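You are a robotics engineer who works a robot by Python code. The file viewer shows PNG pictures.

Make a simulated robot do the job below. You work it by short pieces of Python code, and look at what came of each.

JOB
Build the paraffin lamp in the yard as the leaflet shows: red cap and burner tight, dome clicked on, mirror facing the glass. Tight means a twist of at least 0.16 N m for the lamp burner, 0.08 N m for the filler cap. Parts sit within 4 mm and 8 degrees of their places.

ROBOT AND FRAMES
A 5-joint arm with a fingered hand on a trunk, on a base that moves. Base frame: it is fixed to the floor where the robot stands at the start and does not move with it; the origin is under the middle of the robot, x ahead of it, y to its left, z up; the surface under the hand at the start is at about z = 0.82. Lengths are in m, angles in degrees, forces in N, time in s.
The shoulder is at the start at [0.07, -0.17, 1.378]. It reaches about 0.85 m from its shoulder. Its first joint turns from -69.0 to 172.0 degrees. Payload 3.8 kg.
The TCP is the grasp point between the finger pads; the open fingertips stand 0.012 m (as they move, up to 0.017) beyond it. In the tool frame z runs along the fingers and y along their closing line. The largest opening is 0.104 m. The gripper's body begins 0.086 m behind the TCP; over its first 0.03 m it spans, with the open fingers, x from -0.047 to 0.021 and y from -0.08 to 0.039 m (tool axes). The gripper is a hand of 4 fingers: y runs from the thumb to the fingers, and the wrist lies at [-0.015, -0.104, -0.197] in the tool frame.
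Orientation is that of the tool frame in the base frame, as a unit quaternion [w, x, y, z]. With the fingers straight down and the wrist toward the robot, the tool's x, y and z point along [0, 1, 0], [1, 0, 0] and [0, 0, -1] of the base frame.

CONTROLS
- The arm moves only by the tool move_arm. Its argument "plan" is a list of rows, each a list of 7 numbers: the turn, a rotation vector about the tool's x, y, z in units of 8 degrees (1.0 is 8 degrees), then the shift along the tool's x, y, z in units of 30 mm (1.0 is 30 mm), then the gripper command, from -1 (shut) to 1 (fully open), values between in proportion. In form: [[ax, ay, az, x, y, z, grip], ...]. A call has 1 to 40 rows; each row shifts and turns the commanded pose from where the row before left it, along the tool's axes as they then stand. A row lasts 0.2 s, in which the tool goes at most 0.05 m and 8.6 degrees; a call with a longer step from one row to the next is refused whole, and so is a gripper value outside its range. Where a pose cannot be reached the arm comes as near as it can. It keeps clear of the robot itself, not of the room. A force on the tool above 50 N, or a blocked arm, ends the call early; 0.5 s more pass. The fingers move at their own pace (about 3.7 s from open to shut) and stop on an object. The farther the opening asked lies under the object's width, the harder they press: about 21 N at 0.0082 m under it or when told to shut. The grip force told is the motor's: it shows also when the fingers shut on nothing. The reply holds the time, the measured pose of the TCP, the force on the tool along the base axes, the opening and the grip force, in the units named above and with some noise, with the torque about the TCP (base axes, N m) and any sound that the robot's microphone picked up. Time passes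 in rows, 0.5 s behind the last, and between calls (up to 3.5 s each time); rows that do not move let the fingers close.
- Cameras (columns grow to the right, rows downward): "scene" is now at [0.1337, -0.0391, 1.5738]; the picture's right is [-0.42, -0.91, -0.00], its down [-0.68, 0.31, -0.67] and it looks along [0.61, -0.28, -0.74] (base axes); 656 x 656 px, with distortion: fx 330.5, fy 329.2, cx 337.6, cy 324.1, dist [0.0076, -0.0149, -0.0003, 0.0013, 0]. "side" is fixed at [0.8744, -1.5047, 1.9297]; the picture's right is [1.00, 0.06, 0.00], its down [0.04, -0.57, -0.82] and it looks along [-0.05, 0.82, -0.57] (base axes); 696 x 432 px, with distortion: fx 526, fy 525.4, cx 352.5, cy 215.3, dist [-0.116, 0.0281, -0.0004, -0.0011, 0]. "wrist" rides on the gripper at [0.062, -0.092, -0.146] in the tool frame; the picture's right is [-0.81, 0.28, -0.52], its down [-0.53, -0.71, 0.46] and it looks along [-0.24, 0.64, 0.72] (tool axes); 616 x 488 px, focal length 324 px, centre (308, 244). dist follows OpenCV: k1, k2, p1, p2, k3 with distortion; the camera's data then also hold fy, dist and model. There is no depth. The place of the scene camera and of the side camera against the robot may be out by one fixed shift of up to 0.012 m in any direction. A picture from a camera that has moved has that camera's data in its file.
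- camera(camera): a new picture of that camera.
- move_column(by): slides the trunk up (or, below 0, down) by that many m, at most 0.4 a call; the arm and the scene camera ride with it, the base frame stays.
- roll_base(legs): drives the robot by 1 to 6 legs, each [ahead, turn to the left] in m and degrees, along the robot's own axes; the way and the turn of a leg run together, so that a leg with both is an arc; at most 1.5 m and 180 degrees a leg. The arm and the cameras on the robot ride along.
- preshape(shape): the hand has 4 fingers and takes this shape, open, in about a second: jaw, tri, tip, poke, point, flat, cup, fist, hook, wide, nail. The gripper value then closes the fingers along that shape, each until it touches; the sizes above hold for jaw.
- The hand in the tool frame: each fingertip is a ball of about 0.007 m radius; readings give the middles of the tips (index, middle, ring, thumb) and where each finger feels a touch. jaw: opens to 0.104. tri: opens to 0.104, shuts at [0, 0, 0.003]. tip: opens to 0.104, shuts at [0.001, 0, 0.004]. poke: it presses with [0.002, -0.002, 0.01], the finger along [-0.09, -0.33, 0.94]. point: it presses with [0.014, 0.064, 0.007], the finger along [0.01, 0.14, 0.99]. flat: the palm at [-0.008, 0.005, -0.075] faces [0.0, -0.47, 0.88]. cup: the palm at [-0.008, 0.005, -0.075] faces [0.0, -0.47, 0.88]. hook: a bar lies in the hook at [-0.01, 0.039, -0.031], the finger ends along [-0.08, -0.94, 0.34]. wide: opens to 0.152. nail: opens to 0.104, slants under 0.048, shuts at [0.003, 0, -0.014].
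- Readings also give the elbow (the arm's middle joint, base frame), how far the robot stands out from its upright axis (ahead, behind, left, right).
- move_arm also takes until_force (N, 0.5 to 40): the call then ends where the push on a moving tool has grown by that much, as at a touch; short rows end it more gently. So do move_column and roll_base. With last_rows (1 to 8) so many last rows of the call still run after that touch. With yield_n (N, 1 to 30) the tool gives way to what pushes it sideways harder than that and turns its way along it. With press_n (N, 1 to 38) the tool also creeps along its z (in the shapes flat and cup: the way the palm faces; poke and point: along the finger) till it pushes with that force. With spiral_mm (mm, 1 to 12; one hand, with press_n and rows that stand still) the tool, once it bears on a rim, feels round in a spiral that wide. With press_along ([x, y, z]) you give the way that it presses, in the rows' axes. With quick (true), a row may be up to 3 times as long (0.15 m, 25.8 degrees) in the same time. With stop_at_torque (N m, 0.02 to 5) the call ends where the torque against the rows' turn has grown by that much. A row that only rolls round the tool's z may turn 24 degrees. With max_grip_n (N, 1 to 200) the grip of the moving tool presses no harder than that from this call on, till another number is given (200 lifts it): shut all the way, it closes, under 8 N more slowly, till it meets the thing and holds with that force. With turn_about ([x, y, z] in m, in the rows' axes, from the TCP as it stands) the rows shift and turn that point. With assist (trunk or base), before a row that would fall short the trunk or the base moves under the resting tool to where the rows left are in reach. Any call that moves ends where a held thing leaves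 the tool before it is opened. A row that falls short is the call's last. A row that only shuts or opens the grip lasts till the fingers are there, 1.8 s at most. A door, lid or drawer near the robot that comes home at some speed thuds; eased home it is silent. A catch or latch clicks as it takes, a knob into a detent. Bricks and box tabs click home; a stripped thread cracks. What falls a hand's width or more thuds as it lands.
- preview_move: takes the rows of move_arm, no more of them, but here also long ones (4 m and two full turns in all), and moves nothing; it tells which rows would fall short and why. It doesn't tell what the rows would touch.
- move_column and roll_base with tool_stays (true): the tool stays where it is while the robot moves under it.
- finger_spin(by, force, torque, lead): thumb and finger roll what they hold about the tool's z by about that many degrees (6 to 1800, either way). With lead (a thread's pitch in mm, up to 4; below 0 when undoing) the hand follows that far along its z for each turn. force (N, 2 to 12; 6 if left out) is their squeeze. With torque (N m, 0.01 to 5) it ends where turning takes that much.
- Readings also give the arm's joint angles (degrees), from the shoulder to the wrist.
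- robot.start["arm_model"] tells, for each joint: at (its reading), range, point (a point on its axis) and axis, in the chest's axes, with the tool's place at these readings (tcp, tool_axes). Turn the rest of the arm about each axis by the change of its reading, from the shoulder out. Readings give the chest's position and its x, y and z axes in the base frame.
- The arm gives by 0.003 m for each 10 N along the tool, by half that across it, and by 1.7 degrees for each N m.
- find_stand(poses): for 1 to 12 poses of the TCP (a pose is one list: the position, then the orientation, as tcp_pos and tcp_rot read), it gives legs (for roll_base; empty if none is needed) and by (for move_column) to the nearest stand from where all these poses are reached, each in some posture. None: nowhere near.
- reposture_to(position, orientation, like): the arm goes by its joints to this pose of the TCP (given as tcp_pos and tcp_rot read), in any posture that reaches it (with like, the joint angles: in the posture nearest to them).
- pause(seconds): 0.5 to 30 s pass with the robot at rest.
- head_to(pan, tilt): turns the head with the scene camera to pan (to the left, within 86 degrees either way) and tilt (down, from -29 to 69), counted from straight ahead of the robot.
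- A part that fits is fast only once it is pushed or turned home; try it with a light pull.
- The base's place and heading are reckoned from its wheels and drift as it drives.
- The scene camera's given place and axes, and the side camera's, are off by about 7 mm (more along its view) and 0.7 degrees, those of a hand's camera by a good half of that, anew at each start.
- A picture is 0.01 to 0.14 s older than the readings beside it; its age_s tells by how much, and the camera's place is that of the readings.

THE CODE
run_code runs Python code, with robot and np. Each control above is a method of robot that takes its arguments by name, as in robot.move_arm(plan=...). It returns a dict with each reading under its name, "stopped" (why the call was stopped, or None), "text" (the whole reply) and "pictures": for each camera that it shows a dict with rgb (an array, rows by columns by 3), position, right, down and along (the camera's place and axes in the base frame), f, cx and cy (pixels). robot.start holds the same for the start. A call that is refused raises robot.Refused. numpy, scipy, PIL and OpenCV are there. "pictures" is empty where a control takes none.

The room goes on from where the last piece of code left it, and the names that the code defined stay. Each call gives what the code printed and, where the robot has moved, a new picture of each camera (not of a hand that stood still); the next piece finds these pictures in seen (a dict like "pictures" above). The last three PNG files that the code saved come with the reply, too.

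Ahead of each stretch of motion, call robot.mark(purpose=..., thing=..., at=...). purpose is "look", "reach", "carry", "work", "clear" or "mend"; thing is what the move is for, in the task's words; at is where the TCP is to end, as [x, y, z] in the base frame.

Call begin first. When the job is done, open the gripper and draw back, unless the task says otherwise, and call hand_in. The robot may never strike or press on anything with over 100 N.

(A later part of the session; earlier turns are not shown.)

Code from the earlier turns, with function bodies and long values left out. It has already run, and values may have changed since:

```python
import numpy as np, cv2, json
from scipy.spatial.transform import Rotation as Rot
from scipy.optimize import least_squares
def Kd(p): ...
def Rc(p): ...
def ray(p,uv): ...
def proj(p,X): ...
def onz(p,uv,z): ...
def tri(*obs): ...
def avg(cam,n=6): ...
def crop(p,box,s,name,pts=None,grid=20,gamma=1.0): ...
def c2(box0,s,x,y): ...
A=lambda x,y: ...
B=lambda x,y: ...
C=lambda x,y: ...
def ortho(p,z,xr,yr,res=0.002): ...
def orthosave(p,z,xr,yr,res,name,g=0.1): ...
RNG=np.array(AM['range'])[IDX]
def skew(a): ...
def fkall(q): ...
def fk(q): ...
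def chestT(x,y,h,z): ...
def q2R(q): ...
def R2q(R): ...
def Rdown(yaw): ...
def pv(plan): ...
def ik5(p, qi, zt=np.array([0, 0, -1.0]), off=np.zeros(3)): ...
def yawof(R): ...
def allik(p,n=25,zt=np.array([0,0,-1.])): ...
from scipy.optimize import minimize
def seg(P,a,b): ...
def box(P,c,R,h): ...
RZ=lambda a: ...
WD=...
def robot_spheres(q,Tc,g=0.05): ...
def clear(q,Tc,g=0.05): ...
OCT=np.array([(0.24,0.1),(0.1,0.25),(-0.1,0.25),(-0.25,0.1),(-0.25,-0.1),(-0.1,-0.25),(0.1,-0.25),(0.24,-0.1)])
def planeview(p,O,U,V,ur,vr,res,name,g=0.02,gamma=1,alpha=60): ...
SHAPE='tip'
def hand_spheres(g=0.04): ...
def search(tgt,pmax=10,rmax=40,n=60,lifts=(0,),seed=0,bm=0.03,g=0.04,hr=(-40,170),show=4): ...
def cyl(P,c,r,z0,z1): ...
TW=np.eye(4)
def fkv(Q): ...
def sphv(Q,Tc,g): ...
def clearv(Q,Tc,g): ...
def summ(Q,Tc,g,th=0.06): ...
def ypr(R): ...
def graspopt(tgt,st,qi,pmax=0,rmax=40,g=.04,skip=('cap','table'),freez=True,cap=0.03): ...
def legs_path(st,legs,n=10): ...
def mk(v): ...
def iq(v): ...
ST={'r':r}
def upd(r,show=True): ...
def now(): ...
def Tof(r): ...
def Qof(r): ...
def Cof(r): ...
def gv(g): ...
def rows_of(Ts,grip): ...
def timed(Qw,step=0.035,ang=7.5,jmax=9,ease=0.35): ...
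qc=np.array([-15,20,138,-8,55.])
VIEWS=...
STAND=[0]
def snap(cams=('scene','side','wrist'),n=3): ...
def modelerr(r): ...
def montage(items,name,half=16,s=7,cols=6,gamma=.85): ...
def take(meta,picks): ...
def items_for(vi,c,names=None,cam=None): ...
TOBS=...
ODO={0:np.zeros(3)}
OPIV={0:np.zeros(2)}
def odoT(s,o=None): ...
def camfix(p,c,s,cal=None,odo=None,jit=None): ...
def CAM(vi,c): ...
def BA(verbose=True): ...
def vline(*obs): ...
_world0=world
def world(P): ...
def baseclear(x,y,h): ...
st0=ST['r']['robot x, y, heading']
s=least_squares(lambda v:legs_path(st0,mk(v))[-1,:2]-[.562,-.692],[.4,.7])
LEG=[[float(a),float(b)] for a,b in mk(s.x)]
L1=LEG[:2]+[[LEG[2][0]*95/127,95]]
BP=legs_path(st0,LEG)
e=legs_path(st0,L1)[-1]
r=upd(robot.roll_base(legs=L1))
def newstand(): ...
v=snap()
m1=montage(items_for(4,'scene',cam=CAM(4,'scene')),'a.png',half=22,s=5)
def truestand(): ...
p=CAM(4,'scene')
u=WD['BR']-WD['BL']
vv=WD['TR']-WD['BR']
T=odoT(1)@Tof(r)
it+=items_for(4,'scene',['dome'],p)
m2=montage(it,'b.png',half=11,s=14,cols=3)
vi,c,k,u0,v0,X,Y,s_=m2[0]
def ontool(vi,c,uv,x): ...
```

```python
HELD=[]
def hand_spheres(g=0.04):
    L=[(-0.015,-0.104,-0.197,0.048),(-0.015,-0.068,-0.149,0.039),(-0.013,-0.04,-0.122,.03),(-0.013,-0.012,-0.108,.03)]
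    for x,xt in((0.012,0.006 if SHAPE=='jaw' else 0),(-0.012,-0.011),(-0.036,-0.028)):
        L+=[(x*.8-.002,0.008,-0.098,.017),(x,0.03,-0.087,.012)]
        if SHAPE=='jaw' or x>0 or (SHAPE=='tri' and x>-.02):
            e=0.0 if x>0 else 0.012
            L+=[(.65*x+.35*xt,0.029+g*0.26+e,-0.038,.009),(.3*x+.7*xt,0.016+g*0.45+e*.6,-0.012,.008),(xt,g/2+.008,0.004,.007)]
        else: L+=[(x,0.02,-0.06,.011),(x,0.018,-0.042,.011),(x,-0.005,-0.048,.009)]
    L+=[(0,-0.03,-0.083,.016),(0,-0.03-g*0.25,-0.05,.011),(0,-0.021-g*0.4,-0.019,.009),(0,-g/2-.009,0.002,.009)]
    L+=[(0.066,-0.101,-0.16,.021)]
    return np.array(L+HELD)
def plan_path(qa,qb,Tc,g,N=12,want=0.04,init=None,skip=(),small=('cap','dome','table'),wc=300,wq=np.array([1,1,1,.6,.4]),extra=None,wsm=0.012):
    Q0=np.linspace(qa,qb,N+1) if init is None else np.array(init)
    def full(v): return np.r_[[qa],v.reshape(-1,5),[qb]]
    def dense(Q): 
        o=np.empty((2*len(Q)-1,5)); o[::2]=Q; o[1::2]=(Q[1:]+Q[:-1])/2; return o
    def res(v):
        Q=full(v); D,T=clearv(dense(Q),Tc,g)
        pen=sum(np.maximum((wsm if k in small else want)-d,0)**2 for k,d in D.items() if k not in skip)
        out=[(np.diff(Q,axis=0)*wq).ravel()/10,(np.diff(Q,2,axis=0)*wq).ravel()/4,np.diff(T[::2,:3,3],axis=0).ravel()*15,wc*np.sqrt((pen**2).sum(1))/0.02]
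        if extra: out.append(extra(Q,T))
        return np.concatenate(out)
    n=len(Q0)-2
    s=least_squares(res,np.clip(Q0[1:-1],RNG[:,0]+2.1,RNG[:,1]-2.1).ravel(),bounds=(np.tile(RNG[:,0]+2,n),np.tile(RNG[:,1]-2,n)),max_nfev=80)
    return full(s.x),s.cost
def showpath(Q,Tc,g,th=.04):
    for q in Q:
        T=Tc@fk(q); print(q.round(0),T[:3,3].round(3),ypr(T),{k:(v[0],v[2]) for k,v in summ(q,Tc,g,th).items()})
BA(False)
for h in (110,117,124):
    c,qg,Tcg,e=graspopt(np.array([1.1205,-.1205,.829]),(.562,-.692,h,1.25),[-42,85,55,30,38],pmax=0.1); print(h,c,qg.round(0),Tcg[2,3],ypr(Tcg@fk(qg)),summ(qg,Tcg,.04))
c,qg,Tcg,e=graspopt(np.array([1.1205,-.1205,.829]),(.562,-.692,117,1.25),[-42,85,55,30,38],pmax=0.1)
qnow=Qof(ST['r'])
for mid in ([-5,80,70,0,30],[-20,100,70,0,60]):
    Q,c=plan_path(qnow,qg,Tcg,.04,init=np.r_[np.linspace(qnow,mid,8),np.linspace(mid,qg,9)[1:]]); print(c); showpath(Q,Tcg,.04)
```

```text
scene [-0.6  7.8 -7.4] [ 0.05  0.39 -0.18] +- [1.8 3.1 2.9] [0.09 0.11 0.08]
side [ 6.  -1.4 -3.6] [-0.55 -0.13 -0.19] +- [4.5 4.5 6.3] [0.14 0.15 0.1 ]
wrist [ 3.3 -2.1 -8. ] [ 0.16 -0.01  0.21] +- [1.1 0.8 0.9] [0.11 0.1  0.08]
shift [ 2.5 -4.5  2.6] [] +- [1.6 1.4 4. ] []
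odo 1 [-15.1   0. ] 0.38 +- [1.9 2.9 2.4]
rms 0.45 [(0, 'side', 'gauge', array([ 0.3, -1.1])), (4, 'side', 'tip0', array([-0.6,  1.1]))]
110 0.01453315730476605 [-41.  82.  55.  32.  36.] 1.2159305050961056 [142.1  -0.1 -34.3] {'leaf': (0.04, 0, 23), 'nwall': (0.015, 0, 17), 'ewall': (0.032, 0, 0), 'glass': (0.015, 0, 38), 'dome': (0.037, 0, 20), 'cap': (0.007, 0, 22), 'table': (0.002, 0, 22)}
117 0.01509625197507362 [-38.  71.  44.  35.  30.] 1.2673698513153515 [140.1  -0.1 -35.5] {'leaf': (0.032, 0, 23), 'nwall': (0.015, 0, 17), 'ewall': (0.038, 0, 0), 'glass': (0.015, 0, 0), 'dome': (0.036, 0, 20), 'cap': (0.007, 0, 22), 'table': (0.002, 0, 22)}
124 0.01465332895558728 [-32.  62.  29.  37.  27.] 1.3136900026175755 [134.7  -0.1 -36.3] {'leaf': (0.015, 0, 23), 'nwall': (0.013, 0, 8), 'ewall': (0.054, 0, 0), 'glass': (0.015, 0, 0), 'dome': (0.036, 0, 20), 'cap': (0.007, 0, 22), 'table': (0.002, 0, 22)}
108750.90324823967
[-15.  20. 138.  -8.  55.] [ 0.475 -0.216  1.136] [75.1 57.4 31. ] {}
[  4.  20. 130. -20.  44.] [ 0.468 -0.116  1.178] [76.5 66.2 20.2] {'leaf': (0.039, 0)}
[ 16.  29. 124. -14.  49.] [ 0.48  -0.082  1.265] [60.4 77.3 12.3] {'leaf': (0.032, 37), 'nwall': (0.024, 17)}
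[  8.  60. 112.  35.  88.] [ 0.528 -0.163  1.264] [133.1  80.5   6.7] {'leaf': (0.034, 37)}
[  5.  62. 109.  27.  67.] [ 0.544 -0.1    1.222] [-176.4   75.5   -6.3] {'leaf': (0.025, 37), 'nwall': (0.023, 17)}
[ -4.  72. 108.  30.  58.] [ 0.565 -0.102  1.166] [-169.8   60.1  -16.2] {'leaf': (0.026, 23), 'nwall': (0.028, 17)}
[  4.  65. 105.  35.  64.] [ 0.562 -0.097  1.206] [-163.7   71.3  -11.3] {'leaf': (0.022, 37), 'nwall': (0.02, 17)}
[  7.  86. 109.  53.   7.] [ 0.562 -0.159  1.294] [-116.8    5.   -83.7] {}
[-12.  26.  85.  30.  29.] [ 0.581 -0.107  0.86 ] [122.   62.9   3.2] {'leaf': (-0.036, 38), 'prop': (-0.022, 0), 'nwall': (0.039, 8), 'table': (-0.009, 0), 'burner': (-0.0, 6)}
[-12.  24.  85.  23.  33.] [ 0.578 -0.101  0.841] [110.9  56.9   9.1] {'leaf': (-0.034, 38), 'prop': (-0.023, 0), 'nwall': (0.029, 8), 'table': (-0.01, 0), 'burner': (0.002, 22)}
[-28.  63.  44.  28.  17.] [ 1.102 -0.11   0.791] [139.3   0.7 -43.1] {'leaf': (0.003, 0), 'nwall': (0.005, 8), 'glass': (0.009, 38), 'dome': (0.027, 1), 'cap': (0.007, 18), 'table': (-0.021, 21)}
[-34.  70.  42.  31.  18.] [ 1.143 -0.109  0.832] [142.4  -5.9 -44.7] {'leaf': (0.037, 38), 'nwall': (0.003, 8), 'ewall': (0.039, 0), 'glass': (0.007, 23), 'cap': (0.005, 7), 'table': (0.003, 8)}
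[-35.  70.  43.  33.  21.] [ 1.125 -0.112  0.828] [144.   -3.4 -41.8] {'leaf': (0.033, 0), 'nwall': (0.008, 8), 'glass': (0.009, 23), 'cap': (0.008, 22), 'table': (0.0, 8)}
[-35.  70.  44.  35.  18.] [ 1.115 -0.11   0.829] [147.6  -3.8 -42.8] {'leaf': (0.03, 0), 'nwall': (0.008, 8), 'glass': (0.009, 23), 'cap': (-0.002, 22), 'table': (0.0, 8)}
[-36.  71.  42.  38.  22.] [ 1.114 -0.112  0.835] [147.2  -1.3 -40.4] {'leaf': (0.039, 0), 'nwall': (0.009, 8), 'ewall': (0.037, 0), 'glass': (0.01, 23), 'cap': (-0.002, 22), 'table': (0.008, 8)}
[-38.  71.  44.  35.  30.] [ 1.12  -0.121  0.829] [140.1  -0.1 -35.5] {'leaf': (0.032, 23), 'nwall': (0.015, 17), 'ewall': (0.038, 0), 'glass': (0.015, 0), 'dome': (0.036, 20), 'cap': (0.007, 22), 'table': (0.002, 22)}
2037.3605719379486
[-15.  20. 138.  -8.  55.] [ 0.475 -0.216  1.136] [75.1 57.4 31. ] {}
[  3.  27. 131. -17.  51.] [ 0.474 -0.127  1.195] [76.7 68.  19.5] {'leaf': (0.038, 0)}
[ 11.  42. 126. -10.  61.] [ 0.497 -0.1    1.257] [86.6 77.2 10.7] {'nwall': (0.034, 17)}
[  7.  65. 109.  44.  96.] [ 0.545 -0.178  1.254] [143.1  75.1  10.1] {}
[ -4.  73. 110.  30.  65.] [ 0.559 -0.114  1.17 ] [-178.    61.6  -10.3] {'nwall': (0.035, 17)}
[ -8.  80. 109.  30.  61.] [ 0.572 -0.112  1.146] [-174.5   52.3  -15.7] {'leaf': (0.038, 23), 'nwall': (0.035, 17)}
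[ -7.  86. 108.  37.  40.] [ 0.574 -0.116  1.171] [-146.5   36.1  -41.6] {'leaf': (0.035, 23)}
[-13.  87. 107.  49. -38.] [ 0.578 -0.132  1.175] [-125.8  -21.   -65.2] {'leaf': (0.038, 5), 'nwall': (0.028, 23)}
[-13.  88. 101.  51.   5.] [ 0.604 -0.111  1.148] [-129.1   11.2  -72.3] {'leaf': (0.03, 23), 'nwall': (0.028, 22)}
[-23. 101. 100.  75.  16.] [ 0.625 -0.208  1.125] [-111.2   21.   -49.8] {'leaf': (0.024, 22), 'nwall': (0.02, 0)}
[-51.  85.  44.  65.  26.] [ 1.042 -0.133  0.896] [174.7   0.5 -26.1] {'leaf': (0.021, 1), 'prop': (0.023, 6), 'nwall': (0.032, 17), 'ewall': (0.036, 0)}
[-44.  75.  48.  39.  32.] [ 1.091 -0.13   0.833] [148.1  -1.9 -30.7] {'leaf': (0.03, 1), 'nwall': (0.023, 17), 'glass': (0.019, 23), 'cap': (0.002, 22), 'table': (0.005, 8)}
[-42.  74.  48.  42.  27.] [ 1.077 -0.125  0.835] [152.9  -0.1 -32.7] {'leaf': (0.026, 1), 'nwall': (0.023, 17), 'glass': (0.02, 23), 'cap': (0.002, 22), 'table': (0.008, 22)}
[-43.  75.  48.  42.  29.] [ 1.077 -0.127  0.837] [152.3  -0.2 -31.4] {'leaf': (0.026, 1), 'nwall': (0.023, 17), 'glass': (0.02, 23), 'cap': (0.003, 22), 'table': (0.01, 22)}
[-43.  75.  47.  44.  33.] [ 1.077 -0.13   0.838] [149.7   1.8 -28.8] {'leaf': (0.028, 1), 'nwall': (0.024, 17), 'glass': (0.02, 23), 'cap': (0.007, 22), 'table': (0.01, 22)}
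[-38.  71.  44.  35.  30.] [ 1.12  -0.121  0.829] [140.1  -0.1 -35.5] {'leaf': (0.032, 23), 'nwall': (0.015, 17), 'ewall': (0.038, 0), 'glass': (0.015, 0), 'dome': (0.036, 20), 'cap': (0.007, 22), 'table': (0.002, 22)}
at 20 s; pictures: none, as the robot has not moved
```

```python
def pen_of(D,want,skip=(),small=('cap','dome','table'),wsm=0.012,fw=None):
    return np.sqrt(sum(np.maximum((wsm if k in small else want)-d,0)**2 for k,d in D.items() if k not in skip)+1e-12)
WQ=np.array([1,1,1,.7,.5])
def retreat(qg,Tc,g,dzs,want=0.04,wc=150,skip=('table',),first=0.025):
    Q=[qg]; Tg=Tc@fk(qg)
    for dz in dzs:
        pred=Q[-1]
        def res(q):
            D,T=clearv(q,Tc,g); T=T[0]; o=[(q-pred)*WQ/8,[(T[2,3]-Tg[2,3]-dz)*1000],(wc*pen_of(D,want,skip)[0])**1.5]
            if dz<=first: o+=[[Tg[:3,1]@(T[:3,3]-Tg[:3,3])*1500],(ypr(T)*0+np.r_[0,(T[2,1]-Tg[2,1])*10,0])]
            return np.concatenate(o)
        Q.append(least_squares(res,Q[-1],bounds=(RNG[:,0]+1,RNG[:,1]-1)).x)
    return np.array(Q)
def plan_path(qa,qb,Tc,g,N=10,want=0.05,init=None,skip=(),wc=100,extra=None):
    Q0=np.linspace(qa,qb,N+1) if init is None else np.array(init)
    def full(v): return np.r_[[qa],v.reshape(-1,5),[qb]]
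    def dense(Q): 
        o=np.empty((2*len(Q)-1,5)); o[::2]=Q; o[1::2]=(Q[1:]+Q[:-1])/2; return o
    def res(v):
        Q=full(v); D,T=clearv(dense(Q),Tc,g)
        out=[(np.diff(Q,axis=0)*WQ).ravel()/10,(np.diff(Q,2,axis=0)*WQ).ravel()/4,np.diff(T[::2,:3,3],axis=0).ravel()*15,np.diff(T[::2,:3,3],2,axis=0).ravel()*40,wc*np.linalg.norm(pen_of(D,want,skip),axis=1)]
        if extra: out.append(extra(Q,T))
        return np.concatenate(out)
    n=len(Q0)-2
    s=least_squares(res,np.clip(Q0[1:-1],RNG[:,0]+2.1,RNG[:,1]-2.1).ravel(),bounds=(np.tile(RNG[:,0]+2,n),np.tile(RNG[:,1]-2,n)),max_nfev=80)
    return full(s.x),s.cost
for h in (108,117):
    c,qg,Tcg,e=graspopt(np.array([1.1205,-.1205,.827]),(.562,-.692,h,1.25),[-42,85,55,30,38],pmax=5); print(h,c,Tcg[2,3])
    Q=retreat(qg,Tcg,.04,[.012,.025,.045,.07,.1,.14,.18,.22,.26,.3,.34]); showpath(Q,Tcg,.04)
```

```text
108 0.015741166118164854 1.2161573739687204
[-41.  84.  62.  21.  32.] [ 1.12  -0.121  0.827] [141.6  -5.  -39.2] {'leaf': (0.024, 0), 'nwall': (0.016, 17), 'glass': (0.016, 38), 'dome': (0.037, 20), 'cap': (0.007, 8), 'table': (-0.002, 8)}
[-57.  97.  56.  44.  64.] [ 1.085 -0.163  0.839] [139.5  -4.9  -9.9] {'leaf': (0.036, 23), 'nwall': (0.034, 15), 'ewall': (0.036, 0), 'glass': (0.033, 23), 'dome': (0.027, 21), 'table': (0.009, 8)}
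[-60. 100.  52.  51.  59.] [ 1.083 -0.165  0.852] [149.1  -7.5  -9. ] {'leaf': (0.036, 1), 'nwall': (0.036, 15), 'ewall': (0.035, 0), 'glass': (0.039, 23), 'dome': (0.035, 22), 'table': (0.021, 8)}
[-61. 103.  49.  60.  53.] [ 1.076 -0.161  0.872] [159.2  -8.   -8.2] {'leaf': (0.035, 1), 'nwall': (0.037, 15), 'ewall': (0.035, 0)}
[-64. 107.  43.  70.  49.] [ 1.074 -0.16   0.897] [168.7  -9.3  -5.8] {'leaf': (0.035, 1), 'nwall': (0.037, 17), 'ewall': (0.035, 0)}
[-65. 109.  37.  78.  52.] [ 1.073 -0.159  0.927] [170.1  -8.5  -2.2] {'leaf': (0.031, 3), 'nwall': (0.033, 15), 'ewall': (0.032, 0)}
[-65. 110.  32.  89.  91.] [ 1.051 -0.189  0.966] [142.2 -11.6  20.8] {'leaf': (0.027, 3), 'prop': (0.039, 6), 'nwall': (0.023, 15), 'ewall': (0.023, 0)}
[-56. 110.  32.  94.  65.] [ 1.043 -0.159  1.009] [164.5   1.    4.6] {'leaf': (0.023, 19), 'prop': (0.039, 7), 'nwall': (0.023, 15), 'ewall': (0.024, 0)}
[-39. 106.  43.  94.  49.] [ 0.986 -0.136  1.047] [-176.6   15.6  -14.4] {'leaf': (0.028, 6), 'nwall': (0.03, 17), 'ewall': (0.038, 0)}
[-32. 105.  44.  99.  49.] [ 0.97  -0.141  1.087] [-171.    20.8  -18. ] {'leaf': (0.038, 7), 'nwall': (0.037, 0), 'ewall': (0.038, 0)}
[-27. 106.  44. 102.  49.] [ 0.963 -0.139  1.127] [-166.6   21.8  -22.6] {'nwall': (0.037, 0), 'ewall': (0.039, 0)}
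[-23. 108.  42. 105.  49.] [ 0.962 -0.135  1.167] [-163.4   20.3  -26.7] {'nwall': (0.039, 0), 'ewall': (0.04, 0)}
117 0.016085142091150216 1.280624436499565
[-38.  70.  48.  27.  23.] [ 1.12  -0.121  0.827] [140.9  -5.  -39.9] {'leaf': (0.021, 0), 'nwall': (0.016, 8), 'glass': (0.016, 0), 'dome': (0.037, 20), 'cap': (0.007, 8), 'table': (-0.002, 8)}
[-50.  78.  49.  41.  63.] [ 1.082 -0.167  0.839] [128.5   1.5  -9.7] {'leaf': (0.03, 1), 'ewall': (0.038, 0), 'glass': (0.034, 0), 'dome': (0.026, 21), 'cap': (0.04, 8), 'table': (0.011, 22)}
[-52.  80.  48.  44.  64.] [ 1.083 -0.164  0.852] [130.1   0.1  -8.6] {'leaf': (0.033, 1), 'nwall': (0.037, 15), 'ewall': (0.035, 0), 'glass': (0.038, 23), 'dome': (0.032, 21), 'table': (0.025, 22)}
[-59.  86.  46.  49.  55.] [ 1.094 -0.163  0.872] [144.8  -7.7 -12.2] {'leaf': (0.035, 1), 'nwall': (0.036, 15), 'ewall': (0.034, 0), 'dome': (0.035, 22)}
[-65.  92.  42.  58.  48.] [ 1.095 -0.161  0.897] [158.6 -12.5 -10.5] {'leaf': (0.035, 1), 'nwall': (0.037, 17), 'ewall': (0.034, 0)}
[-65.  94.  37.  67.  46.] [ 1.088 -0.154  0.927] [165.1 -10.6  -9. ] {'leaf': (0.03, 3), 'nwall': (0.031, 17), 'ewall': (0.03, 0)}
[-65.  96.  32.  80.  89.] [ 1.054 -0.182  0.966] [135.8 -10.   17.2] {'leaf': (0.026, 3), 'nwall': (0.021, 15), 'ewall': (0.023, 0)}
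[-65.  99.  25.  92.  70.] [ 1.057 -0.171  1.008] [155.9  -5.4  10.7] {'leaf': (0.024, 4), 'nwall': (0.022, 15), 'ewall': (0.023, 0)}
[-42.  92.  34. 100.  45.] [ 0.973 -0.137  1.047] [-176.9   21.7  -12.9] {'leaf': (0.029, 6), 'nwall': (0.03, 17), 'ewall': (0.036, 0)}
[-29.  88.  35. 108.  41.] [ 0.942 -0.139  1.087] [-163.5   32.6  -23.5] {'leaf': (0.038, 20), 'nwall': (0.034, 0), 'ewall': (0.036, 0)}
[-17.  85.  33. 114.  36.] [ 0.929 -0.131  1.127] [-149.3   36.2  -36.8] {'nwall': (0.033, 0), 'ewall': (0.036, 0)}
[ -9.  85.  31. 114.  51.] [ 0.932 -0.122  1.166] [-156.8   43.3  -28.5] {'nwall': (0.028, 18), 'ewall': (0.031, 0)}
at 20 s; pictures: none, as the robot has not moved
```

```python
def descent(tgt,st,qi,g,dzs,want=0.035,wc=120,skip=('table',),pitch=0,freez=True,wxy=12,nstraight=2,wroll=0,roll=0,wp=30,Qinit=None,zpref=None):
    n=len(dzs)+1; dz=np.r_[0,dzs]
    def un(v): return v[:-1].reshape(n,5),(chestT(*st[:3],v[-1]/100) if freez else chestT(*st))
    def res(v):
        Q,Tc=un(v); D,T=clearv(Q,Tc,g); d=T[:,:3,3]-tgt
        h=np.diff(dz)[:,None]; V=np.diff(Q,axis=0)*WQ/h; VP=np.diff(d,axis=0)/h
        o=[d[0]*3000,(d[:,2]-dz)*500,[(T[0,2,1]-np.sin(np.radians(pitch)))*wp,(T[0,2,0]-np.sin(np.radians(roll)))*wroll],d[1:nstraight+1]@T[0,:3,1]*1500,(V*np.sqrt(h)).ravel()/50,np.diff(V,axis=0).ravel()/200,(VP*np.sqrt(h)).ravel()*wxy/2,np.diff(VP,axis=0).ravel()*2,
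           (wc*np.linalg.norm(pen_of(D,want,skip,wsm=0.005),ord=4,axis=1))**1.7,[(v[-1]/100-st[3])*(1 if zpref is None else zpref)]]
        return np.concatenate(o)
    if Qinit is None:
        Tc=chestT(*st); Ti=np.linalg.inv(Tc); zt=fk(qi)[:3,2]; Qinit=[]
        q=np.array(qi,float)
        for z in dz: q,e=ik5((Ti@np.r_[tgt+[0,0,z],1])[:3],q,zt); Qinit.append(q)
    s=least_squares(res,np.r_[np.clip(Qinit,RNG[:,0]+2.1,RNG[:,1]-2.1).ravel(),min(st[3]*100,148.3)],bounds=(np.r_[np.tile(RNG[:,0]+2,n),100],np.r_[np.tile(RNG[:,1]-2,n),148.4]),max_nfev=150)
    return *un(s.x),s.cost
DZ=[.012,.025,.045,.07,.1,.13,.16,.19,.22,.25,.28,.32]
for h in (105,112,119):
    c,qg,Tcg,e=graspopt(np.array([1.1205,-.1205,.829]),(.562,-.692,h,1.25),[-42,85,55,30,38],pmax=1)
    Q,Tc,c=descent(np.array([1.1205,-.1205,.829]),(.562,-.692,h,Tcg[2,3]),qg,.04,DZ); print(h,c,Tc[2,3]); showpath(Q,Tc,.04,.035)
```

```text
105 104.51966697347416 1.1873752906156674
[-45.  92.  64.  23.  36.] [ 1.12  -0.121  0.829] [144.8  -7.  -37. ] {'leaf': (0.029, 0), 'nwall': (0.014, 17), 'glass': (0.019, 23), 'cap': (0.007, 8), 'table': (-0.001, 8)}
[-51.  98.  59.  36.  28.] [ 1.116 -0.125  0.841] [161.2 -14.7 -33.7] {'nwall': (0.021, 17), 'glass': (0.018, 23), 'cap': (0.009, 22), 'table': (0.007, 8)}
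[-55. 102.  54.  47.  24.] [ 1.111 -0.129  0.854] [171.9 -16.8 -29.6] {'nwall': (0.027, 17), 'ewall': (0.029, 0), 'glass': (0.031, 23), 'cap': (0.016, 8), 'table': (0.019, 8)}
[-58. 107.  49.  58.  23.] [ 1.098 -0.13   0.874] [-178.6  -16.2  -24.8] {'nwall': (0.029, 17), 'ewall': (0.028, 0)}
[-61. 110.  43.  69.  24.] [ 1.087 -0.131  0.899] [-172.1  -14.3  -20.5] {'nwall': (0.03, 17), 'ewall': (0.029, 0)}
[-62. 113.  37.  79.  26.] [ 1.084 -0.133  0.929] [-169.7  -12.5  -16.8] {'leaf': (0.03, 3), 'nwall': (0.028, 18), 'ewall': (0.028, 0)}
[-62. 115.  31.  85.  33.] [ 1.089 -0.134  0.958] [-173.2  -11.6  -13.4] {'leaf': (0.023, 4), 'nwall': (0.024, 18), 'ewall': (0.024, 0)}
[-61. 116.  27.  90.  44.] [ 1.087 -0.136  0.987] [178.8  -9.3  -9.3] {'leaf': (0.016, 4), 'nwall': (0.02, 17), 'ewall': (0.022, 0)}
[-57. 116.  26.  97.  49.] [ 1.069 -0.141  1.02 ] [178.4  -4.7  -7.5] {'leaf': (0.021, 5), 'nwall': (0.024, 17), 'ewall': (0.023, 0)}
[-54. 117.  25. 101.  43.] [ 1.059 -0.137  1.049] [-174.6   -3.1  -11.8] {'leaf': (0.024, 6), 'nwall': (0.025, 0), 'ewall': (0.025, 0)}
[-52. 118.  22. 106.  37.] [ 1.054 -0.135  1.079] [-168.1   -3.2  -16.1] {'leaf': (0.031, 6), 'nwall': (0.026, 0), 'ewall': (0.026, 0)}
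[-50. 119.  20. 109.  35.] [ 1.05  -0.131  1.109] [-166.2   -3.8  -19.1] {'nwall': (0.029, 18), 'ewall': (0.028, 0)}
[-45. 120.  18. 110.  36.] [ 1.048 -0.125  1.149] [-166.6   -4.4  -23.7] {'nwall': (0.028, 18), 'ewall': (0.029, 0)}
112 169.6830155122316 1.2520951183496098
[-40.  77.  57.  21.  30.] [ 1.12  -0.121  0.829] [138.9  -4.3 -38.8] {'leaf': (0.02, 0), 'nwall': (0.015, 8), 'glass': (0.018, 0), 'cap': (0.007, 8), 'table': (0.001, 8)}
[-46.  82.  57.  28.  36.] [ 1.112 -0.129  0.84 ] [143.3  -5.7 -32.8] {'leaf': (0.03, 0), 'nwall': (0.02, 17), 'glass': (0.021, 23), 'cap': (0.009, 22), 'table': (0.01, 8)}
[-52.  87.  55.  35.  38.] [ 1.107 -0.133  0.853] [149.9  -8.9 -28.7] {'leaf': (0.032, 1), 'nwall': (0.022, 17), 'glass': (0.02, 23), 'cap': (0.017, 22), 'table': (0.022, 8)}
[-57.  93.  51.  46.  29.] [ 1.102 -0.134  0.873] [166.2 -13.8 -26.5] {'nwall': (0.027, 17), 'glass': (0.032, 23)}
[-61.  97.  45.  58.  21.] [ 1.097 -0.132  0.899] [-179.4  -16.3  -24.1] {'nwall': (0.03, 17), 'ewall': (0.031, 0)}
[-63. 101.  39.  69.  20.] [ 1.093 -0.129  0.928] [-172.4  -15.7  -20.7] {'leaf': (0.03, 3), 'nwall': (0.028, 17), 'ewall': (0.028, 0)}
[-64. 103.  33.  76.  24.] [ 1.094 -0.127  0.957] [-172.3  -14.   -18.1] {'leaf': (0.024, 3), 'nwall': (0.024, 18), 'ewall': (0.024, 0)}
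[-63. 105.  29.  83.  31.] [ 1.09  -0.128  0.986] [-175.6  -11.1  -14.9] {'leaf': (0.016, 4), 'nwall': (0.019, 17), 'ewall': (0.022, 0)}
[-58. 105.  27.  92.  39.] [ 1.061 -0.134  1.021] [-178.2   -2.5  -11.5] {'leaf': (0.02, 5), 'nwall': (0.022, 17), 'ewall': (0.022, 0)}
[-56. 106.  25.  99.  34.] [ 1.051 -0.133  1.049] [-171.4   -0.2  -14.7] {'leaf': (0.025, 6), 'nwall': (0.023, 0), 'ewall': (0.021, 0)}
[-57. 108.  19. 104.  33.] [ 1.057 -0.132  1.078] [-169.2   -1.7  -15.4] {'leaf': (0.035, 6), 'nwall': (0.021, 0), 'ewall': (0.02, 0)}
[-58. 109.  12. 108.  34.] [ 1.068 -0.13   1.109] [-170.1   -5.   -15.5] {'nwall': (0.023, 0), 'ewall': (0.019, 0)}
[-56. 111.   6. 111.  33.] [ 1.076 -0.122  1.147] [-170.8   -8.   -19.3] {'nwall': (0.019, 18), 'ewall': (0.019, 0)}
119 171.2579197805505 1.3026699322819413
[-35.  66.  43.  27.  23.] [ 1.12  -0.121  0.83 ] [137.7  -3.7 -39.9] {'leaf': (0.016, 23), 'nwall': (0.015, 8), 'glass': (0.015, 0), 'cap': (0.007, 8), 'table': (0.001, 8)}
[-41.  70.  45.  32.  31.] [ 1.11  -0.13   0.842] [139.8  -2.9 -33.5] {'leaf': (0.026, 23), 'nwall': (0.022, 17), 'glass': (0.024, 23), 'cap': (0.01, 22), 'table': (0.013, 8)}
[-46.  74.  46.  35.  37.] [ 1.105 -0.136  0.854] [142.   -4.3 -29. ] {'leaf': (0.027, 1), 'nwall': (0.024, 17), 'glass': (0.023, 23), 'cap': (0.019, 22), 'table': (0.025, 8)}
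[-53.  80.  47.  40.  34.] [ 1.104 -0.138  0.874] [152.8 -10.5 -27. ] {'leaf': (0.028, 1), 'nwall': (0.026, 17), 'glass': (0.025, 23), 'cap': (0.034, 8)}
[-59.  85.  44.  49.  22.] [ 1.108 -0.135  0.899] [169.4 -17.4 -26.2] {'leaf': (0.032, 1), 'nwall': (0.029, 17)}
[-63.  89.  38.  59.  16.] [ 1.111 -0.13   0.928] [-179.1  -20.   -23.9] {'leaf': (0.03, 3), 'nwall': (0.028, 17), 'ewall': (0.03, 0)}
[-64.  92.  33.  67.  19.] [ 1.109 -0.127  0.957] [-176.5  -18.   -21.7] {'leaf': (0.026, 3), 'nwall': (0.024, 17), 'ewall': (0.024, 0)}
[-64.  93.  28.  76.  25.] [ 1.101 -0.126  0.986] [-177.8  -14.1  -18.8] {'leaf': (0.018, 4), 'nwall': (0.019, 17), 'ewall': (0.02, 0)}
[-61.  95.  24.  88.  36.] [ 1.071 -0.134  1.02 ] [179.2  -5.1 -12.4] {'leaf': (0.019, 5), 'nwall': (0.021, 17), 'ewall': (0.022, 0)}
[-61.  97.  20.  96.  30.] [ 1.062 -0.134  1.048] [-172.8   -3.5  -14.1] {'leaf': (0.025, 6), 'nwall': (0.025, 18), 'ewall': (0.023, 0)}
[-62.  98.  15. 102.  28.] [ 1.066 -0.133  1.078] [-169.8   -4.6  -14.8] {'leaf': (0.033, 6), 'nwall': (0.023, 0), 'ewall': (0.02, 0)}
[-62.  99.   9. 106.  29.] [ 1.072 -0.131  1.108] [-170.    -6.1  -15.1] {'nwall': (0.023, 0), 'ewall': (0.019, 0)}
[-58. 101.   4. 111.  28.] [ 1.068 -0.122  1.146] [-169.    -5.8  -19.6] {'nwall': (0.019, 18), 'ewall': (0.019, 0)}
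at 20 s; pictures: none, as the robot has not moved
```

```python
def ikp(p,qi,Tc,w=WQ):
    Ti=np.linalg.inv(Tc); pc=(Ti@np.r_[p,1])[:3]
    return least_squares(lambda q:np.r_[(fk(q)[:3,3]-pc)*1000,(q-qi)*w/20],np.clip(qi,RNG[:,0]+1.1,RNG[:,1]-1.1),bounds=(RNG[:,0]+1,RNG[:,1]-1)).x
def ikR(p,R,qi,Tc,wr=1):
    def f(q):
        T=Tc@fk(q); return np.r_[(T[:3,3]-p)*1000,wr*Rot.from_matrix(T[:3,:3]@R.T).as_rotvec()]
    return least_squares(f,np.clip(qi,RNG[:,0]+1.1,RNG[:,1]-1.1),bounds=(RNG[:,0]+1,RNG[:,1]-1)).x
tg=np.array([1.1205,-.1205,.829])
for h in (98,105,112,119):
    c,qg,Tcg,e=graspopt(tg,(.562,-.692,h,1.25),[-42,85,55,30,38],pmax=1)
    Qi=[qg]
    for z in DZ: Qi.append(ikR(tg+[-0.01*min(1,z/.04)-max(0,z-.2)*.6,-z*.7,z],(Tcg@fk(qg))[:3,:3],Qi[-1],Tcg))
    Q,Tc,c=descent(tg,(.562,-.692,h,Tcg[2,3]),qg,.04,DZ,Qinit=Qi,wxy=3,wp=60); print(h,c,Tc[2,3]); showpath(Q,Tc,.04,.035)
```

```text
98 226.50546574082603 1.1284522402325878
[-43. 103.  71.  19.  51.] [ 1.12  -0.121  0.829] [137.6  -3.1 -34.7] {'leaf': (0.022, 23), 'nwall': (0.013, 17), 'glass': (0.021, 38), 'cap': (0.007, 8), 'table': (0.001, 8)}
[-45. 105.  65.  34.  61.] [ 1.108 -0.134  0.839] [138.    0.9 -23.3] {'nwall': (0.02, 17), 'ewall': (0.029, 0), 'glass': (0.022, 23), 'cap': (0.012, 22), 'table': (0.011, 22)}
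[-47. 108.  60.  45.  67.] [ 1.097 -0.143  0.852] [139.8   0.8 -15.5] {'nwall': (0.025, 17), 'ewall': (0.02, 0), 'glass': (0.023, 23), 'cap': (0.023, 22), 'table': (0.024, 22)}
[-48. 111.  58.  55.  67.] [ 1.073 -0.148  0.873] [147.3   0.8 -10.8] {'nwall': (0.028, 17), 'ewall': (0.025, 0)}
[-47. 114.  56.  63.  70.] [ 1.055 -0.151  0.899] [150.6   2.1  -6.4] {'leaf': (0.032, 1), 'nwall': (0.028, 15), 'ewall': (0.027, 0)}
[-47. 116.  51.  71.  82.] [ 1.047 -0.159  0.928] [144.3   1.6   3.4] {'leaf': (0.027, 2), 'nwall': (0.022, 15), 'ewall': (0.025, 0)}
[-47. 118.  48.  82.  98.] [ 1.03  -0.184  0.955] [137.1  -0.8  18.3] {'leaf': (0.017, 3), 'prop': (0.026, 6), 'nwall': (0.03, 15), 'ewall': (0.021, 0)}
[-34. 105.  62. 112.  58.] [ 0.962 -0.297  0.996] [-170.4   36.9    1.6] {'leaf': (0.016, 18), 'prop': (0.026, 18), 'ewall': (0.018, 0)}
[-22.  98.  69. 113.  67.] [ 0.934 -0.312  1.019] [-167.5   46.6   -0. ] {'leaf': (0.025, 1), 'ewall': (0.034, 0)}
[-14.  95.  71. 112.  83.] [ 0.923 -0.313  1.049] [-176.2   48.4    7. ] {'leaf': (0.029, 1)}
[ -7.  94.  72. 109.  99.] [ 0.918 -0.307  1.079] [170.6  46.3  16.2] {}
[ -2.  94.  72. 105. 112.] [ 0.916 -0.296  1.109] [158.7  43.5  23.9] {}
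[  5.  93.  71. 100. 127.] [ 0.914 -0.279  1.149] [145.   41.3  31.2] {}
105 140.3810912103238 1.1837909758492489
[-43.  91.  63.  25.  40.] [ 1.12  -0.121  0.829] [142.   -3.3 -35. ] {'leaf': (0.034, 23), 'nwall': (0.014, 17), 'glass': (0.02, 23), 'cap': (0.007, 8), 'table': (0.001, 8)}
[-49.  97.  59.  36.  23.] [ 1.119 -0.121  0.841] [162.8 -15.2 -37. ] {'nwall': (0.021, 17), 'ewall': (0.033, 0), 'glass': (0.017, 23), 'cap': (0.007, 8), 'table': (0.007, 8)}
[-51.  99.  56.  44.  15.] [ 1.117 -0.122  0.853] [173.  -18.2 -36.1] {'nwall': (0.027, 17), 'ewall': (0.024, 0), 'glass': (0.03, 23), 'cap': (0.01, 8), 'table': (0.018, 8)}
[-49. 100.  55.  53.  16.] [ 1.089 -0.118  0.873] [178.5 -12.8 -36.3] {'nwall': (0.027, 17), 'ewall': (0.024, 0), 'cap': (0.034, 22)}
[-45. 100.  54.  61.  26.] [ 1.058 -0.12   0.898] [177.5  -2.3 -32.9] {'leaf': (0.032, 1), 'nwall': (0.026, 17), 'ewall': (0.025, 0)}
[-44. 102.  51.  69.  46.] [ 1.041 -0.13   0.928] [167.9   7.1 -19.4] {'leaf': (0.024, 3), 'prop': (0.03, 5), 'nwall': (0.022, 17), 'ewall': (0.023, 0)}
[-44. 105.  48.  76.  63.] [ 1.028 -0.139  0.957] [159.1   9.5  -5.8] {'leaf': (0.017, 2), 'prop': (0.027, 6), 'nwall': (0.02, 17), 'ewall': (0.025, 0)}
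[-44. 111.  50.  83.  61.] [ 0.987 -0.137  0.99 ] [170.3   9.7  -4.2] {'leaf': (0.02, 4), 'prop': (0.024, 7), 'nwall': (0.02, 17)}
[-38. 111.  54.  86.  56.] [ 0.958 -0.134  1.02 ] [179.3  14.1  -9.8] {'leaf': (0.026, 19), 'prop': (0.029, 22), 'nwall': (0.025, 17)}
[-31. 109.  57.  87.  55.] [ 0.939 -0.134  1.049] [-176.3   18.9  -14.3] {'leaf': (0.031, 6), 'nwall': (0.031, 17)}
[-26. 108.  58.  93.  63.] [ 0.924 -0.156  1.08 ] [-177.    25.6   -9.2] {'leaf': (0.024, 21)}
[-20. 104.  60. 107.  84.] [ 0.911 -0.224  1.11 ] [176.4  35.   10.7] {'leaf': (0.022, 22)}
[-10. 100.  66. 113.  94.] [ 0.895 -0.258  1.149] [-179.8   41.1   13.8] {}
112 336.87373055173055 1.238340869769458
[-42.  80.  55.  27.  34.] [ 1.12  -0.121  0.829] [140.7  -3.2 -35.6] {'leaf': (0.03, 23), 'nwall': (0.014, 17), 'glass': (0.021, 23), 'cap': (0.007, 8), 'table': (0.001, 8)}
[-48.  85.  55.  33.  17.] [ 1.12  -0.12   0.843] [159.8 -16.1 -38.8] {'nwall': (0.02, 17), 'glass': (0.014, 23), 'cap': (0.007, 8), 'table': (0.009, 8)}
[-51.  87.  52.  40.   6.] [ 1.118 -0.121  0.854] [172.2 -20.9 -38.5] {'nwall': (0.029, 17), 'ewall': (0.032, 0), 'glass': (0.025, 23), 'cap': (0.009, 8), 'table': (0.018, 8)}
[-48.  87.  50.  51.   5.] [ 1.091 -0.117  0.873] [178.5 -14.8 -40.4] {'nwall': (0.027, 22), 'ewall': (0.026, 0), 'glass': (0.035, 23)}
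[-44.  87.  48.  61.  13.] [ 1.056 -0.114  0.898] [179.4  -2.7 -40. ] {'leaf': (0.031, 1), 'nwall': (0.026, 22), 'ewall': (0.024, 0)}
[-40.  88.  46.  70.  28.] [ 1.033 -0.115  0.927] [175.   9. -32.] {'leaf': (0.023, 3), 'prop': (0.025, 5), 'nwall': (0.021, 17), 'ewall': (0.021, 0)}
[-41.  91.  44.  76.  47.] [ 1.018 -0.124  0.956] [166.4  15.5 -16.4] {'leaf': (0.016, 2), 'prop': (0.026, 6), 'nwall': (0.016, 17), 'ewall': (0.022, 0)}
[-46.  99.  42.  86.  57.] [ 0.993 -0.135  0.99 ] [168.4  13.5  -4.2] {'leaf': (0.018, 2), 'prop': (0.027, 7), 'nwall': (0.019, 17)}
[-48. 102.  39.  95.  75.] [ 0.983 -0.159  1.021] [158.9  12.2  13.2] {'leaf': (0.018, 19), 'prop': (0.023, 8), 'nwall': (0.019, 15)}
[-53. 103.  32. 105. 128.] [ 0.981 -0.199  1.063] [127.  -15.1  48.6] {'leaf': (0.008, 22), 'nwall': (0.028, 0), 'ewall': (0.026, 0)}
[-45. 101.  35. 105. 136.] [ 0.964 -0.191  1.086] [124.1 -11.7  54.7] {'leaf': (0.013, 22), 'nwall': (0.026, 15), 'ewall': (0.026, 0)}
[-31.  96.  41. 108. 128.] [ 0.939 -0.195  1.111] [131.    7.2  57.2] {'leaf': (0.023, 22), 'nwall': (0.029, 15), 'ewall': (0.033, 0)}
[-14.  90.  49. 107. 116.] [ 0.9   -0.184  1.149] [141.8  34.2  38.2] {'nwall': (0.028, 0)}
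119 229.48578876118182 1.290208778389755
[-37.  68.  43.  30.  29.] [ 1.12  -0.121  0.829] [137.1  -1.9 -36.4] {'leaf': (0.02, 23), 'nwall': (0.015, 17), 'glass': (0.018, 0), 'cap': (0.007, 8), 'table': (0.002, 8)}
[-41.  71.  42.  38.  41.] [ 1.108 -0.133  0.841] [135.6   1.8 -26.8] {'leaf': (0.027, 23), 'nwall': (0.023, 17), 'glass': (0.025, 23), 'cap': (0.012, 8), 'table': (0.013, 22)}
[-44.  73.  41.  44.  51.] [ 1.099 -0.142  0.853] [133.3   4.3 -18.6] {'nwall': (0.028, 17), 'ewall': (0.029, 0), 'glass': (0.024, 23), 'cap': (0.024, 22), 'table': (0.024, 22)}
[-43.  74.  39.  55.  53.] [ 1.068 -0.141  0.873] [138.    9.4 -13. ] {'nwall': (0.027, 17), 'ewall': (0.026, 0), 'glass': (0.028, 23)}
[-38.  73.  36.  67.  51.] [ 1.033 -0.134  0.898] [145.3  18.9 -11.6] {'leaf': (0.027, 2), 'prop': (0.032, 5), 'nwall': (0.025, 17), 'ewall': (0.023, 0), 'glass': (0.031, 23)}
[-28.  70.  30.  78.  53.] [ 1.006 -0.124  0.928] [146.1  31.6  -8.8] {'leaf': (0.02, 2), 'prop': (0.027, 5), 'nwall': (0.021, 17), 'ewall': (0.02, 0)}
[-22.  69.  25.  86.  59.] [ 0.989 -0.119  0.956] [142.9  40.3  -3.2] {'leaf': (0.016, 2), 'nwall': (0.017, 17), 'ewall': (0.019, 0)}
[-23.  72.  27.  89.  65.] [ 0.98  -0.12   0.983] [143.4  39.5   1.2] {'leaf': (0.01, 2), 'prop': (0.033, 22), 'nwall': (0.013, 17), 'ewall': (0.019, 0)}
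[-36.  84.  34.  94.  52.] [ 0.961 -0.128  1.022] [170.6  28.3  -8.6] {'leaf': (0.018, 2), 'prop': (0.03, 22), 'nwall': (0.019, 17)}
[-34.  86.  36. 101.  54.] [ 0.939 -0.137  1.05 ] [176.3  32.4  -6.8] {'leaf': (0.026, 19), 'nwall': (0.027, 17)}
[-31.  86.  35. 106.  75.] [ 0.923 -0.152  1.079] [160.9  35.9  11.8] {'leaf': (0.022, 20), 'nwall': (0.022, 15)}
[-33.  86.  35. 110. 134.] [ 0.916 -0.186  1.111] [126.8   2.4  67.9] {'leaf': (0.02, 22), 'nwall': (0.023, 15)}
[-30.  86.  35. 113. 164.] [ 0.909 -0.18   1.146] [123.8 -16.7  73. ] {'leaf': (0.033, 18), 'nwall': (0.022, 5)}
at 20 s; pictures: none, as the robot has not moved
```

```python
def graspopt(tgt,st,qi,pmax=0,rmax=40,g=.04,skip=('cap','table'),freez=True,cap=0.03,lifts=np.arange(0,.3,.02),nw=[.005,.008,.01]):
    def Tc(v): return chestT(*st[:3],v[5]/10 if freez else st[3])
    def eq(v): return 10*((Tc(v)@fk(v[:5]*20))[:3,3]-tgt)
    def iq(v):
        C=np.tile(Tc(v),(len(lifts),1,1)); C[:,2,3]+=lifts
        D,T=clearv(np.tile(v[:5]*20,(len(lifts),1)),C,g); T=T[0]; D['nwall'][:,6:9]+=nw
        sp,sr=np.sin(np.radians([pmax,rmax]))
        return np.r_[10*np.concatenate([d.min(0) for k,d in D.items() if k not in skip and k in('leaf','nwall','ewall','glass','dome','prop','pipe','mirror','cap')])-v[6],sp-T[2,1],sp+T[2,1],sr-T[2,0],sr+T[2,0]]
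    s=minimize(lambda v:-v[6],np.r_[np.array(qi)/20,st[3]*10,0],method='SLSQP',bounds=list(zip((RNG[:,0]+3)/20,(RNG[:,1]-3)/20))+[(10,14.8),(-1,cap*10)],constraints=[{'type':'eq','fun':eq},{'type':'ineq','fun':iq}])
    return s.x[6]/10,s.x[:5]*20,Tc(s.x),np.abs(eq(s.x)).max()
def vsweep(q,Tc,g,z0=0,z1=.3,th=.05):
    L=np.arange(z0,z1+1e-6,.01); C=np.tile(Tc,(len(L),1,1)); C[:,2,3]+=L; return summ(np.tile(q,(len(L),1)),C,g,th)
for h in (100,106,112):
    c,qg,Tcg,e=graspopt(tg,(.562,-.692,h,1.2),[-42,85,55,30,38],pmax=4); print(h,round(c,4),Tcg[2,3],qg.round(0),ypr(Tcg@fk(qg)),vsweep(qg,Tcg,.04))
    for zz in (1.377,1.48):
        Tc=chestT(.562,-.692,h,zz); best=None
        for mid in ([-5,80,95,10,50],[-25,110,90,20,70],[-15,90,85,60,70]):
            Q,c=plan_path(qnow,qg,Tc,.04,init=np.r_[np.linspace(qnow,mid,6),np.linspace(mid,qg,7)[1:]],wc=200,want=.04)
            if best is None or c<best[0]: best=(c,Q)
        print(zz,best[0],summ(timed(best[1],.01),Tc,.04))
        if h==106: showpath(best[1],Tc,.04)
```

```text
100 0.0145 1.1062771232178488 [-44. 103.  59.  42.  42.] [153.2  -4.  -32.9] {'leaf': (0.022, 18, 4), 'nwall': (0.014, 0, 17), 'ewall': (0.014, 0, 0), 'glass': (0.014, 0, 23), 'dome': (0.043, 0, 20), 'cap': (0.007, 0, 8), 'table': (0.0, 0, 8)}
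1.377 74.97445456166768 {'leaf': (0.038, 46, 21), 'nwall': (0.014, 58, 17), 'ewall': (0.014, 58, 0), 'pipe': (0.055, 10, 31)}
1.48 70.83071395396706 {'leaf': (0.04, 37, 22), 'nwall': (0.014, 64, 17), 'ewall': (0.014, 64, 0)}
106 0.0153 1.1963195100316408 [-42.  87.  63.  24.  36.] [142.2  -3.3 -37.3] {'leaf': (0.015, 18, 4), 'nwall': (0.015, 0, 17), 'ewall': (0.044, 0, 0), 'glass': (0.015, 0, 38), 'dome': (0.038, 0, 20), 'cap': (0.007, 0, 22), 'table': (0.001, 0, 8)}
1.377 164.8843778877323 {'leaf': (0.008, 62, 4), 'nwall': (0.015, 65, 17), 'ewall': (0.044, 66, 0)}
[-15.  20. 138.  -8.  55.] [ 0.567 -0.208  1.246] [64.1 57.4 31. ] {}
[-15.  38. 129.   0.  55.] [ 0.592 -0.181  1.205] [96.5 65.  16.2] {}
[-16.  53. 121.   9.  54.] [ 0.631 -0.159  1.176] [131.8  62.3   3.1] {}
[-18.  66. 114.  16.  53.] [ 0.673 -0.142  1.157] [152.8  53.5  -7.8] {}
[-20.  76. 108.  23.  50.] [ 0.711 -0.132  1.147] [164.8  43.9 -16.7] {}
[-23.  84. 103.  29.  46.] [ 0.74  -0.126  1.141] [173.4  35.4 -23.4] {}
[-26.  90.  98.  37.  42.] [ 0.764 -0.126  1.138] [-179.1   28.8  -27.6] {}
[-29.  95.  93.  47.  39.] [ 0.789 -0.131  1.137] [-172.6   24.5  -29. ] {}
[-32.  98.  85.  58.  37.] [ 0.823 -0.139  1.134] [-168.4   22.   -27.5] {}
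[-36.  99.  75.  66.  37.] [ 0.875 -0.143  1.123] [-170.4   19.8  -24.2] {}
[-41.  96.  66.  61.  39.] [ 0.959 -0.135  1.081] [175.5  13.7 -22.9] {'leaf': (0.035, 20), 'nwall': (0.037, 17)}
[-42.  87.  63.  24.  36.] [ 1.12  -0.121  1.01 ] [142.2  -3.3 -37.3] {'leaf': (0.015, 4), 'nwall': (0.015, 17)}
1.48 62.45412268851655 {'leaf': (0.036, 58, 21), 'nwall': (0.015, 69, 17), 'ewall': (0.044, 67, 0)}
[-15.  20. 138.  -8.  55.] [ 0.567 -0.208  1.349] [64.1 57.4 31. ] {}
[-16.  30. 130.   0.  47.] [ 0.585 -0.188  1.301] [90.  67.  15.7] {}
[-18.  39. 122.   9.  39.] [ 0.616 -0.17   1.256] [128.9  67.9   0.9] {}
[-19.  47. 114.  17.  32.] [ 0.658 -0.156  1.218] [156.1  60.2 -12.8] {}
[-22.  55. 106.  24.  25.] [ 0.709 -0.144  1.185] [169.   49.3 -24.9] {}
[-24.  62.  98.  31.  19.] [ 0.766 -0.136  1.158] [174.9  38.  -34.9] {}
[-28.  69.  90.  36.  14.] [ 0.828 -0.131  1.138] [177.4  27.2 -42.1] {}
[-31.  74.  82.  40.  11.] [ 0.892 -0.129  1.123] [177.4  17.4 -45.8] {}
[-35.  79.  75.  41.  11.] [ 0.955 -0.13   1.112] [175.1   9.  -45.8] {}
[-39.  82.  69.  40.  14.] [ 1.015 -0.135  1.103] [169.5   2.6 -42.7] {'leaf': (0.038, 21)}
[-42.  84.  65.  35.  22.] [ 1.069 -0.143  1.092] [158.7  -1.3 -37.8] {'leaf': (0.039, 6)}
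[-42.  87.  63.  24.  36.] [ 1.12  -0.121  1.113] [142.2  -3.3 -37.3] {'nwall': (0.015, 17)}
112 0.0155 1.2431058708997067 [-40.  77.  55.  27.  31.] [140.9  -2.4 -37.4] {'leaf': (0.015, 18, 4), 'nwall': (0.015, 0, 17), 'ewall': (0.045, 0, 0), 'glass': (0.015, 0, 38), 'dome': (0.037, 0, 20), 'cap': (0.007, 0, 22), 'table': (0.001, 0, 8)}
1.377 278.8689981067947 {'leaf': (0.013, 67, 4), 'prop': (0.054, 52, 22), 'nwall': (0.015, 77, 17), 'ewall': (0.013, 71, 0)}
1.48 73.52137519309896 {'leaf': (0.033, 68, 6), 'nwall': (0.015, 75, 17), 'ewall': (0.038, 69, 0)}
at 20 s; pictures: none, as the robot has not moved
```

```python
def arc_to(st,xy):
    d=np.array(xy)-st[:2]; a=(np.degrees(np.arctan2(d[1],d[0]))-st[2]+180)%360-180; sg=1
    if abs(a)>90: a=(a+360)%360-180; sg=-1
    return [float(sg*np.linalg.norm(d)/np.sinc(a/180)),float(2*a)]
def checklegs(legs,g=.04,q=None,z=None,st=None):
    st=truestand() if st is None else st; BP=legs_path(st[:3],legs); q=Qof(ST['r']) if q is None else q
    C=np.array([chestT(*b,z or st[3]) for b in BP])
    print('end',BP[-1],'base',np.min([baseclear(*b) for b in BP],0),summ(np.tile(q,(len(BP),1)),C,g,.1)); return (C[-1]@fk(q))[:3,3]
def L(x): return [float(a) for a in x]
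def mark(purpose,thing,p):
    robot.mark(purpose=purpose,thing=thing,at=L((np.linalg.inv(odoT(STAND[0]))@np.r_[p[:3],1])[:3]))
st=truestand(); a=arc_to(st,(.562,-.692)); legs=[a,[0.,float(106-st[2]-a[1])]]; print(legs)
p=checklegs(legs,z=1.477)
mark('reach','red filler cap',p)
upd(robot.move_column(by=0.1))
r=upd(robot.roll_base(legs=legs)); newstand(); v=snap(); vi=len(VIEWS)-1
m1=montage(items_for(vi,'scene',cam=CAM(vi,'scene')),'a.png',half=22,s=5)
```

```text
[[0.17933629873667467, 30.561382603204322], [0.0, 65.10892945975817]]
end [  0.562  -0.692 106.   ] base [0.0677 0.0743 0.0606] {}
{'stopped': None, 't': 21.3, 'tcp_pos': [0.8968, -0.8253, 1.3451], 'wrist_force': [-0.3, -0.4, -0.5], 'ft_torque': [-0.02, 0.02, -0.02], 'finger_gap': 0.0409, 'gripper_force': 0.0, 'fingertips': [[-0.0001, 0.029, 0.0041], [-0.0086, -0.004, -0.0473], [-0.025, -0.0071, -0.0545], [0.0003, -0.0292, 0.0026]], 'joint angles': [-15.1, 20.3, 0.0, 138.1, 0.0, -8.2, 55.1], 'trunk travel left (down, up)': [-0.93, 0.01], 'robot x, y, heading': [0.4185, -0.7662, 9.9], 'chest position': [0.416, -0.7685, 1.4784]} ypr [-31.9  57.4  31. ]
{'stopped': None, 't': 26.0, 'tcp_pos': [0.5944, -0.2089, 1.3464], 'wrist_force': [0.6, -0.1, -1.0], 'ft_torque': [-0.03, -0.05, 0.01], 'finger_gap': 0.0409, 'gripper_force': 0.0, 'fingertips': [[-0.0001, 0.029, 0.0041], [-0.0086, -0.004, -0.0473], [-0.025, -0.0071, -0.0545], [0.0003, -0.0292, 0.0026]], 'joint angles': [-15.1, 20.3, 0.0, 138.2, 0.0, -8.3, 55.1], 'trunk travel left (down, up)': [-0.93, 0.01], 'robot x, y, heading': [0.5777, -0.6967, 104.4], 'chest position': [0.5763, -0.6929, 1.4759]} ypr [62.5 57.5 31. ]
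view 5
at 26 s; pictures: scene, wrist, side, a.png
```

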